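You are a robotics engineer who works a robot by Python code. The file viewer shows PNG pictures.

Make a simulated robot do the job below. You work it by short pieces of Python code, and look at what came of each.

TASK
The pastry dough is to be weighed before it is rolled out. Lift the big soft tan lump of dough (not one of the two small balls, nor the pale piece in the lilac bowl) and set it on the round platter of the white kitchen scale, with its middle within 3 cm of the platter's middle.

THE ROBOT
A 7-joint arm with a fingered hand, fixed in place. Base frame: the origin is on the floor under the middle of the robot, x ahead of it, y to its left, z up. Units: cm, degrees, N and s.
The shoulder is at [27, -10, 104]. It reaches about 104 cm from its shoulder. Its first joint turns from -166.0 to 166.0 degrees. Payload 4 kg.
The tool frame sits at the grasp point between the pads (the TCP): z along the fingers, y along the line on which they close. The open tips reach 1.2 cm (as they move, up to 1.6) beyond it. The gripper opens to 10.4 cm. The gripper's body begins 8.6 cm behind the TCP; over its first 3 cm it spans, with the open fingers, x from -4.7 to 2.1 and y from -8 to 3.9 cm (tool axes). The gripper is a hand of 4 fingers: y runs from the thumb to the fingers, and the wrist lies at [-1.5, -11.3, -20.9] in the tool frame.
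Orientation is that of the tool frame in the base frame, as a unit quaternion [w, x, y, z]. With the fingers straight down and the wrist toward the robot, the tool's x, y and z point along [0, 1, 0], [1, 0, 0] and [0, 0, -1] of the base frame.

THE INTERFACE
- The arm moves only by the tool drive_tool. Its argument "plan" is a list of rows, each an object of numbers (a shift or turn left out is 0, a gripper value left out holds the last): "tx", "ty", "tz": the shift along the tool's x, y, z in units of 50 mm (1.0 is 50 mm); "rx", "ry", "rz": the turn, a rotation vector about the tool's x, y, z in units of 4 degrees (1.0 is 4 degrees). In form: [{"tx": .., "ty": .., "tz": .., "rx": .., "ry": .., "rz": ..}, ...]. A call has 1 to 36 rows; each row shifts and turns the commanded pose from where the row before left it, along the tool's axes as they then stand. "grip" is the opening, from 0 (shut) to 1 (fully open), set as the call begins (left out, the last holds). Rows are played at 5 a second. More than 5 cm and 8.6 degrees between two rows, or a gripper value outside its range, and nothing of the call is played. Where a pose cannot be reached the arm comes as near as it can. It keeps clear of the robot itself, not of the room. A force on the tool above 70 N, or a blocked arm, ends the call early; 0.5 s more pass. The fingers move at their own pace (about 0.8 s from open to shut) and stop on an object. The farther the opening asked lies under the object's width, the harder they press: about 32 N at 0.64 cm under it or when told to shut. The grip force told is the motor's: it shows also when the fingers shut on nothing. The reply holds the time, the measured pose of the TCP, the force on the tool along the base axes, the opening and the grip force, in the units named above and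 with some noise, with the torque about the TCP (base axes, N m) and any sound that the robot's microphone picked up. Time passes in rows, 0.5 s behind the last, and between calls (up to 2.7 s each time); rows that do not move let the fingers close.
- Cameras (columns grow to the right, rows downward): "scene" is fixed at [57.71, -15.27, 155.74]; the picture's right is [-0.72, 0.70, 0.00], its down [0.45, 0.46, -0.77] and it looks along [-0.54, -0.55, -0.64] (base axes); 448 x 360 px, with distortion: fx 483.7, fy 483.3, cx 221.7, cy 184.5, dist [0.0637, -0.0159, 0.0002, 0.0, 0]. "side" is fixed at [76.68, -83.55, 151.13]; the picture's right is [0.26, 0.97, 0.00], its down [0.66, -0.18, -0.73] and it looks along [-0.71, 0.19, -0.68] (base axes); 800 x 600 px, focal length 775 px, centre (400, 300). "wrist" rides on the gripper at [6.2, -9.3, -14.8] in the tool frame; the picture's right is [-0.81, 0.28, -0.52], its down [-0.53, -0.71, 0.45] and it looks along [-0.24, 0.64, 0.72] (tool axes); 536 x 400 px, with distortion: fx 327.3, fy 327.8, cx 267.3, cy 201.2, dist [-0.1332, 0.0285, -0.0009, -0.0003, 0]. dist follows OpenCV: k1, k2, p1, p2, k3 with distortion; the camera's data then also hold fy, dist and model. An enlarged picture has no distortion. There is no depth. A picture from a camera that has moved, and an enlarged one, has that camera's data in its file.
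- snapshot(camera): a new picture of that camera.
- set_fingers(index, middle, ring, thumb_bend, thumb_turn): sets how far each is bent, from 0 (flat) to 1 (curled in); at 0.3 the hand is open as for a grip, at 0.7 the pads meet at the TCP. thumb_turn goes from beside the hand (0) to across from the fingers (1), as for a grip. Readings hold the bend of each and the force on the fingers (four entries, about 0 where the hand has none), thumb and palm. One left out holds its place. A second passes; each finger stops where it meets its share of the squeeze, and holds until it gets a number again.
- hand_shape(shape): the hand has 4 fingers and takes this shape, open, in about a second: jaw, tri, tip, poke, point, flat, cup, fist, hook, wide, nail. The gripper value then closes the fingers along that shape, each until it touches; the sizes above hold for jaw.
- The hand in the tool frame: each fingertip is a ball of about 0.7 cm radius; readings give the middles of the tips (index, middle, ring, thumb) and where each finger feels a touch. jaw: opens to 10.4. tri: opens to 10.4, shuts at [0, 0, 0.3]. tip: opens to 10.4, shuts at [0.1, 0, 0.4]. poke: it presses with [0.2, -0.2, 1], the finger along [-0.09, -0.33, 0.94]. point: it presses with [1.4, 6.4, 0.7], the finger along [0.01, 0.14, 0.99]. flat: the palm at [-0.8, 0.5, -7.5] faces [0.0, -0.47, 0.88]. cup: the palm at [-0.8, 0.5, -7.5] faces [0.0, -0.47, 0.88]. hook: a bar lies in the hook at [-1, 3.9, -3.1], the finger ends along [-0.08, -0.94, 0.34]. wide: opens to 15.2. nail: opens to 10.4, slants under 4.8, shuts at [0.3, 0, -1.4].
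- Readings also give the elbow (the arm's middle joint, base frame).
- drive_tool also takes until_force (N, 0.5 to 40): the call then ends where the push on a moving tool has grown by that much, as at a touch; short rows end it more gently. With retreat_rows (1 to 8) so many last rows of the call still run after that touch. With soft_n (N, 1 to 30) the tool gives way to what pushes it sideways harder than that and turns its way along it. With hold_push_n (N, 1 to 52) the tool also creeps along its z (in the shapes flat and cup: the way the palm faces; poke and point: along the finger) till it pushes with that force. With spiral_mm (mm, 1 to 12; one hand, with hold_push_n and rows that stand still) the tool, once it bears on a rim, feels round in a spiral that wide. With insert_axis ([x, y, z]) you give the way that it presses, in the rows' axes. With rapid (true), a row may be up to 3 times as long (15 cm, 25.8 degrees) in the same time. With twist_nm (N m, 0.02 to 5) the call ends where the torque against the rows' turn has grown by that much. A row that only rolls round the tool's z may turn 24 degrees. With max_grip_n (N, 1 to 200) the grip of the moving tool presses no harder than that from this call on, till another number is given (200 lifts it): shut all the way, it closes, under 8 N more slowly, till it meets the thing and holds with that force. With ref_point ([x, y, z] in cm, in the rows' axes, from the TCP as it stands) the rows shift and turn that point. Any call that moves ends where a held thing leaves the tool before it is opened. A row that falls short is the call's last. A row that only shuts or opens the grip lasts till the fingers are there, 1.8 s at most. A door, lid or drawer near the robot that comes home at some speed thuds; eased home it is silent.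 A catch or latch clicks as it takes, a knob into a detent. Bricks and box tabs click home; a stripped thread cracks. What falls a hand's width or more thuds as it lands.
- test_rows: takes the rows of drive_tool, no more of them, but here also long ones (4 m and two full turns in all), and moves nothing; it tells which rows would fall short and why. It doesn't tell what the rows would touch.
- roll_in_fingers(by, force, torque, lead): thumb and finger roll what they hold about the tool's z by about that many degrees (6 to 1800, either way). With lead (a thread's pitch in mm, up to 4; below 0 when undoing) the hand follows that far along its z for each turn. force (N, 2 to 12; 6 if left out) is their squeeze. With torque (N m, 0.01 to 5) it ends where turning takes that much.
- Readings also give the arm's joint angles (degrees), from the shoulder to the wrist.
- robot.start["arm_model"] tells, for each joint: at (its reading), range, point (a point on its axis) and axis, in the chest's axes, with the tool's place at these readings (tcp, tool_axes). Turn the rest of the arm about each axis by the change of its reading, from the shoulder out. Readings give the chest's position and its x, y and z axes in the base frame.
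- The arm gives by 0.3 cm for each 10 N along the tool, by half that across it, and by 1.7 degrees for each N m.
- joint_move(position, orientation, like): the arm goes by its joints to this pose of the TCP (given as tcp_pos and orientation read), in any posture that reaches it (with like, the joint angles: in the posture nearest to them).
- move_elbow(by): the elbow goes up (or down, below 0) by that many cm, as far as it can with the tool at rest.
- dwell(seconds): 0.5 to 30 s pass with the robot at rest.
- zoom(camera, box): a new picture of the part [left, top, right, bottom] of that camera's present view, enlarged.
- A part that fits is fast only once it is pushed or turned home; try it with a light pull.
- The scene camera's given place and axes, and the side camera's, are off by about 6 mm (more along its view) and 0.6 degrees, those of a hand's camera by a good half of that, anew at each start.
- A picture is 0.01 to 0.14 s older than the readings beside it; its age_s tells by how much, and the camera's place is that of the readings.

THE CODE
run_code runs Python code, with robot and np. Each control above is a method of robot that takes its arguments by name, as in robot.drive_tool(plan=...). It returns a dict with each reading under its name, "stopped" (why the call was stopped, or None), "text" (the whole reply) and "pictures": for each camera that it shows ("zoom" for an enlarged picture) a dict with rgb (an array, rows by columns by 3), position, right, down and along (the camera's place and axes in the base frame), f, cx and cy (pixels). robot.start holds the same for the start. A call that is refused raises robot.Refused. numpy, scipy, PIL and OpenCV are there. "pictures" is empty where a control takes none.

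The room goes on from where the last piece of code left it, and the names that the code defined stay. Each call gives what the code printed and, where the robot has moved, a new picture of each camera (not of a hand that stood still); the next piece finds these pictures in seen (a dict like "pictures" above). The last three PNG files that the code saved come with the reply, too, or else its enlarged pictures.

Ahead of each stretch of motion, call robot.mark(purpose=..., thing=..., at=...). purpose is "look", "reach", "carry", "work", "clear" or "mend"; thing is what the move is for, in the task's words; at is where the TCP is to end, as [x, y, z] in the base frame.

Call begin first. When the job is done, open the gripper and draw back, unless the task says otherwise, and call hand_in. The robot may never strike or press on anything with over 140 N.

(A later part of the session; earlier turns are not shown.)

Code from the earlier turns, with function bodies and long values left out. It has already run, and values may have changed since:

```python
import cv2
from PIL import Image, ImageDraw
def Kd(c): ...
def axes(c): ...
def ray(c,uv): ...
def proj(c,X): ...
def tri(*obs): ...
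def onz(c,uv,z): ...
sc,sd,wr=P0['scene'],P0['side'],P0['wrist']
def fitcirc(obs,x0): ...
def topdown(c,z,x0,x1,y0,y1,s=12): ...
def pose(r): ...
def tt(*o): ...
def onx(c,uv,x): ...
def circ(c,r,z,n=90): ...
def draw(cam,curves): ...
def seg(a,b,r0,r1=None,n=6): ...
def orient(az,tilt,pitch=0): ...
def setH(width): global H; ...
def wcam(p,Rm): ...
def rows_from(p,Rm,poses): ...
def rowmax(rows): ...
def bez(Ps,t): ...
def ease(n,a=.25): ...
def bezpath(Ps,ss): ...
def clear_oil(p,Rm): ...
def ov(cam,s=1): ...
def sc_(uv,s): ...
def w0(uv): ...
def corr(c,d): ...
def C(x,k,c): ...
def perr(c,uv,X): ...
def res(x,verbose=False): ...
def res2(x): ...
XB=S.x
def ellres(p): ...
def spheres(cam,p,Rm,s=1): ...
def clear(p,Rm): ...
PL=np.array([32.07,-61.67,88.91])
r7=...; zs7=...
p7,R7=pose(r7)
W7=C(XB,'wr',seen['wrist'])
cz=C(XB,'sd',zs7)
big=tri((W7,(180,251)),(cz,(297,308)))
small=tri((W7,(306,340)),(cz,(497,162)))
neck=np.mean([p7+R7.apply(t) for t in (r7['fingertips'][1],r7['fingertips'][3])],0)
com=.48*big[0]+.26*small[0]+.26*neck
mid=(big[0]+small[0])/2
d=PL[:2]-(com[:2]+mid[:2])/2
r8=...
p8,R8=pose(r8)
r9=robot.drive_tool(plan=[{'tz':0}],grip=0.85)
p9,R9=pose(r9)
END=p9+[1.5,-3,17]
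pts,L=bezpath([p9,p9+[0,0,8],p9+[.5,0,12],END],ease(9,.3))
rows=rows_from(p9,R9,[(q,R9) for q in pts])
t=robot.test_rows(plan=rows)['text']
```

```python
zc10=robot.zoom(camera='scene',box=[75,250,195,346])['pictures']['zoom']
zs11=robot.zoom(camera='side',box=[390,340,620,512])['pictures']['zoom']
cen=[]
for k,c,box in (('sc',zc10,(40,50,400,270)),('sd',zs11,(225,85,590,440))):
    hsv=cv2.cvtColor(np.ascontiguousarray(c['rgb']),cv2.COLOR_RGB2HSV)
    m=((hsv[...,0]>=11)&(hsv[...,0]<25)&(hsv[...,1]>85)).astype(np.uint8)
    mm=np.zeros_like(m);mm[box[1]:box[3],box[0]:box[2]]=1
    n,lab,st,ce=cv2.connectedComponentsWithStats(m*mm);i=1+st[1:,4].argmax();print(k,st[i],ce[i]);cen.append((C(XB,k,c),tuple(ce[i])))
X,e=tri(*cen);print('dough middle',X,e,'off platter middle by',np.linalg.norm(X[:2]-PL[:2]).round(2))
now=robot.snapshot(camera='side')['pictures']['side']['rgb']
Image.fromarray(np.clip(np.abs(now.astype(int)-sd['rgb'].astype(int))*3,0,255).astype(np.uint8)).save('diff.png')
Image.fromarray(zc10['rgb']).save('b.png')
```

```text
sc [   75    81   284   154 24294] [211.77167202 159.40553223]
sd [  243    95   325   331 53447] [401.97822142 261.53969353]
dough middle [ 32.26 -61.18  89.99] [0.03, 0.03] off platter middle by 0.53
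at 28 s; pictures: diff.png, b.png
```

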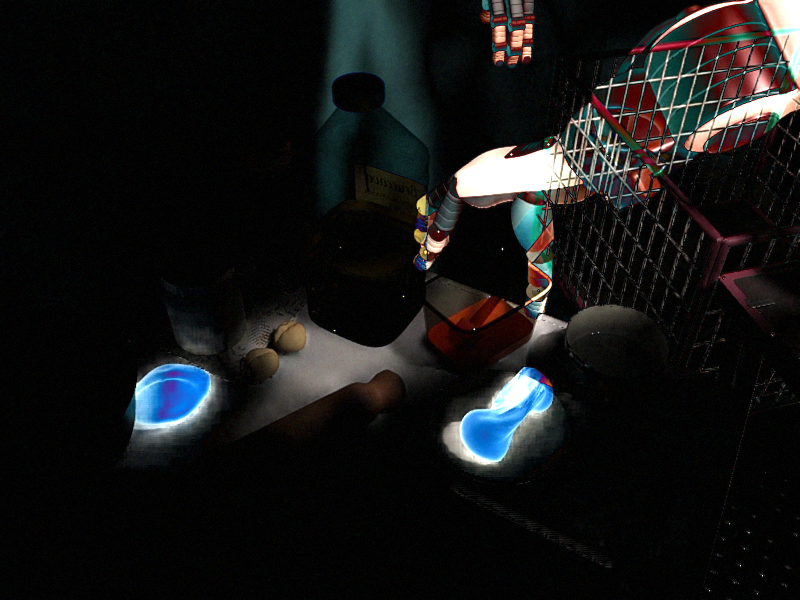

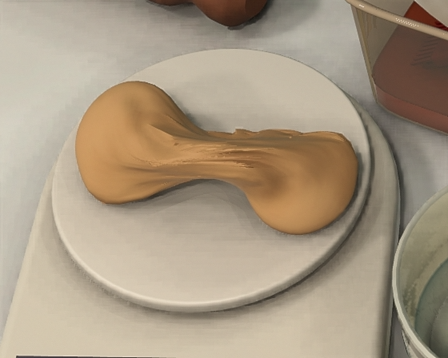

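Request:
hand_in()

```text
Handed in.
```

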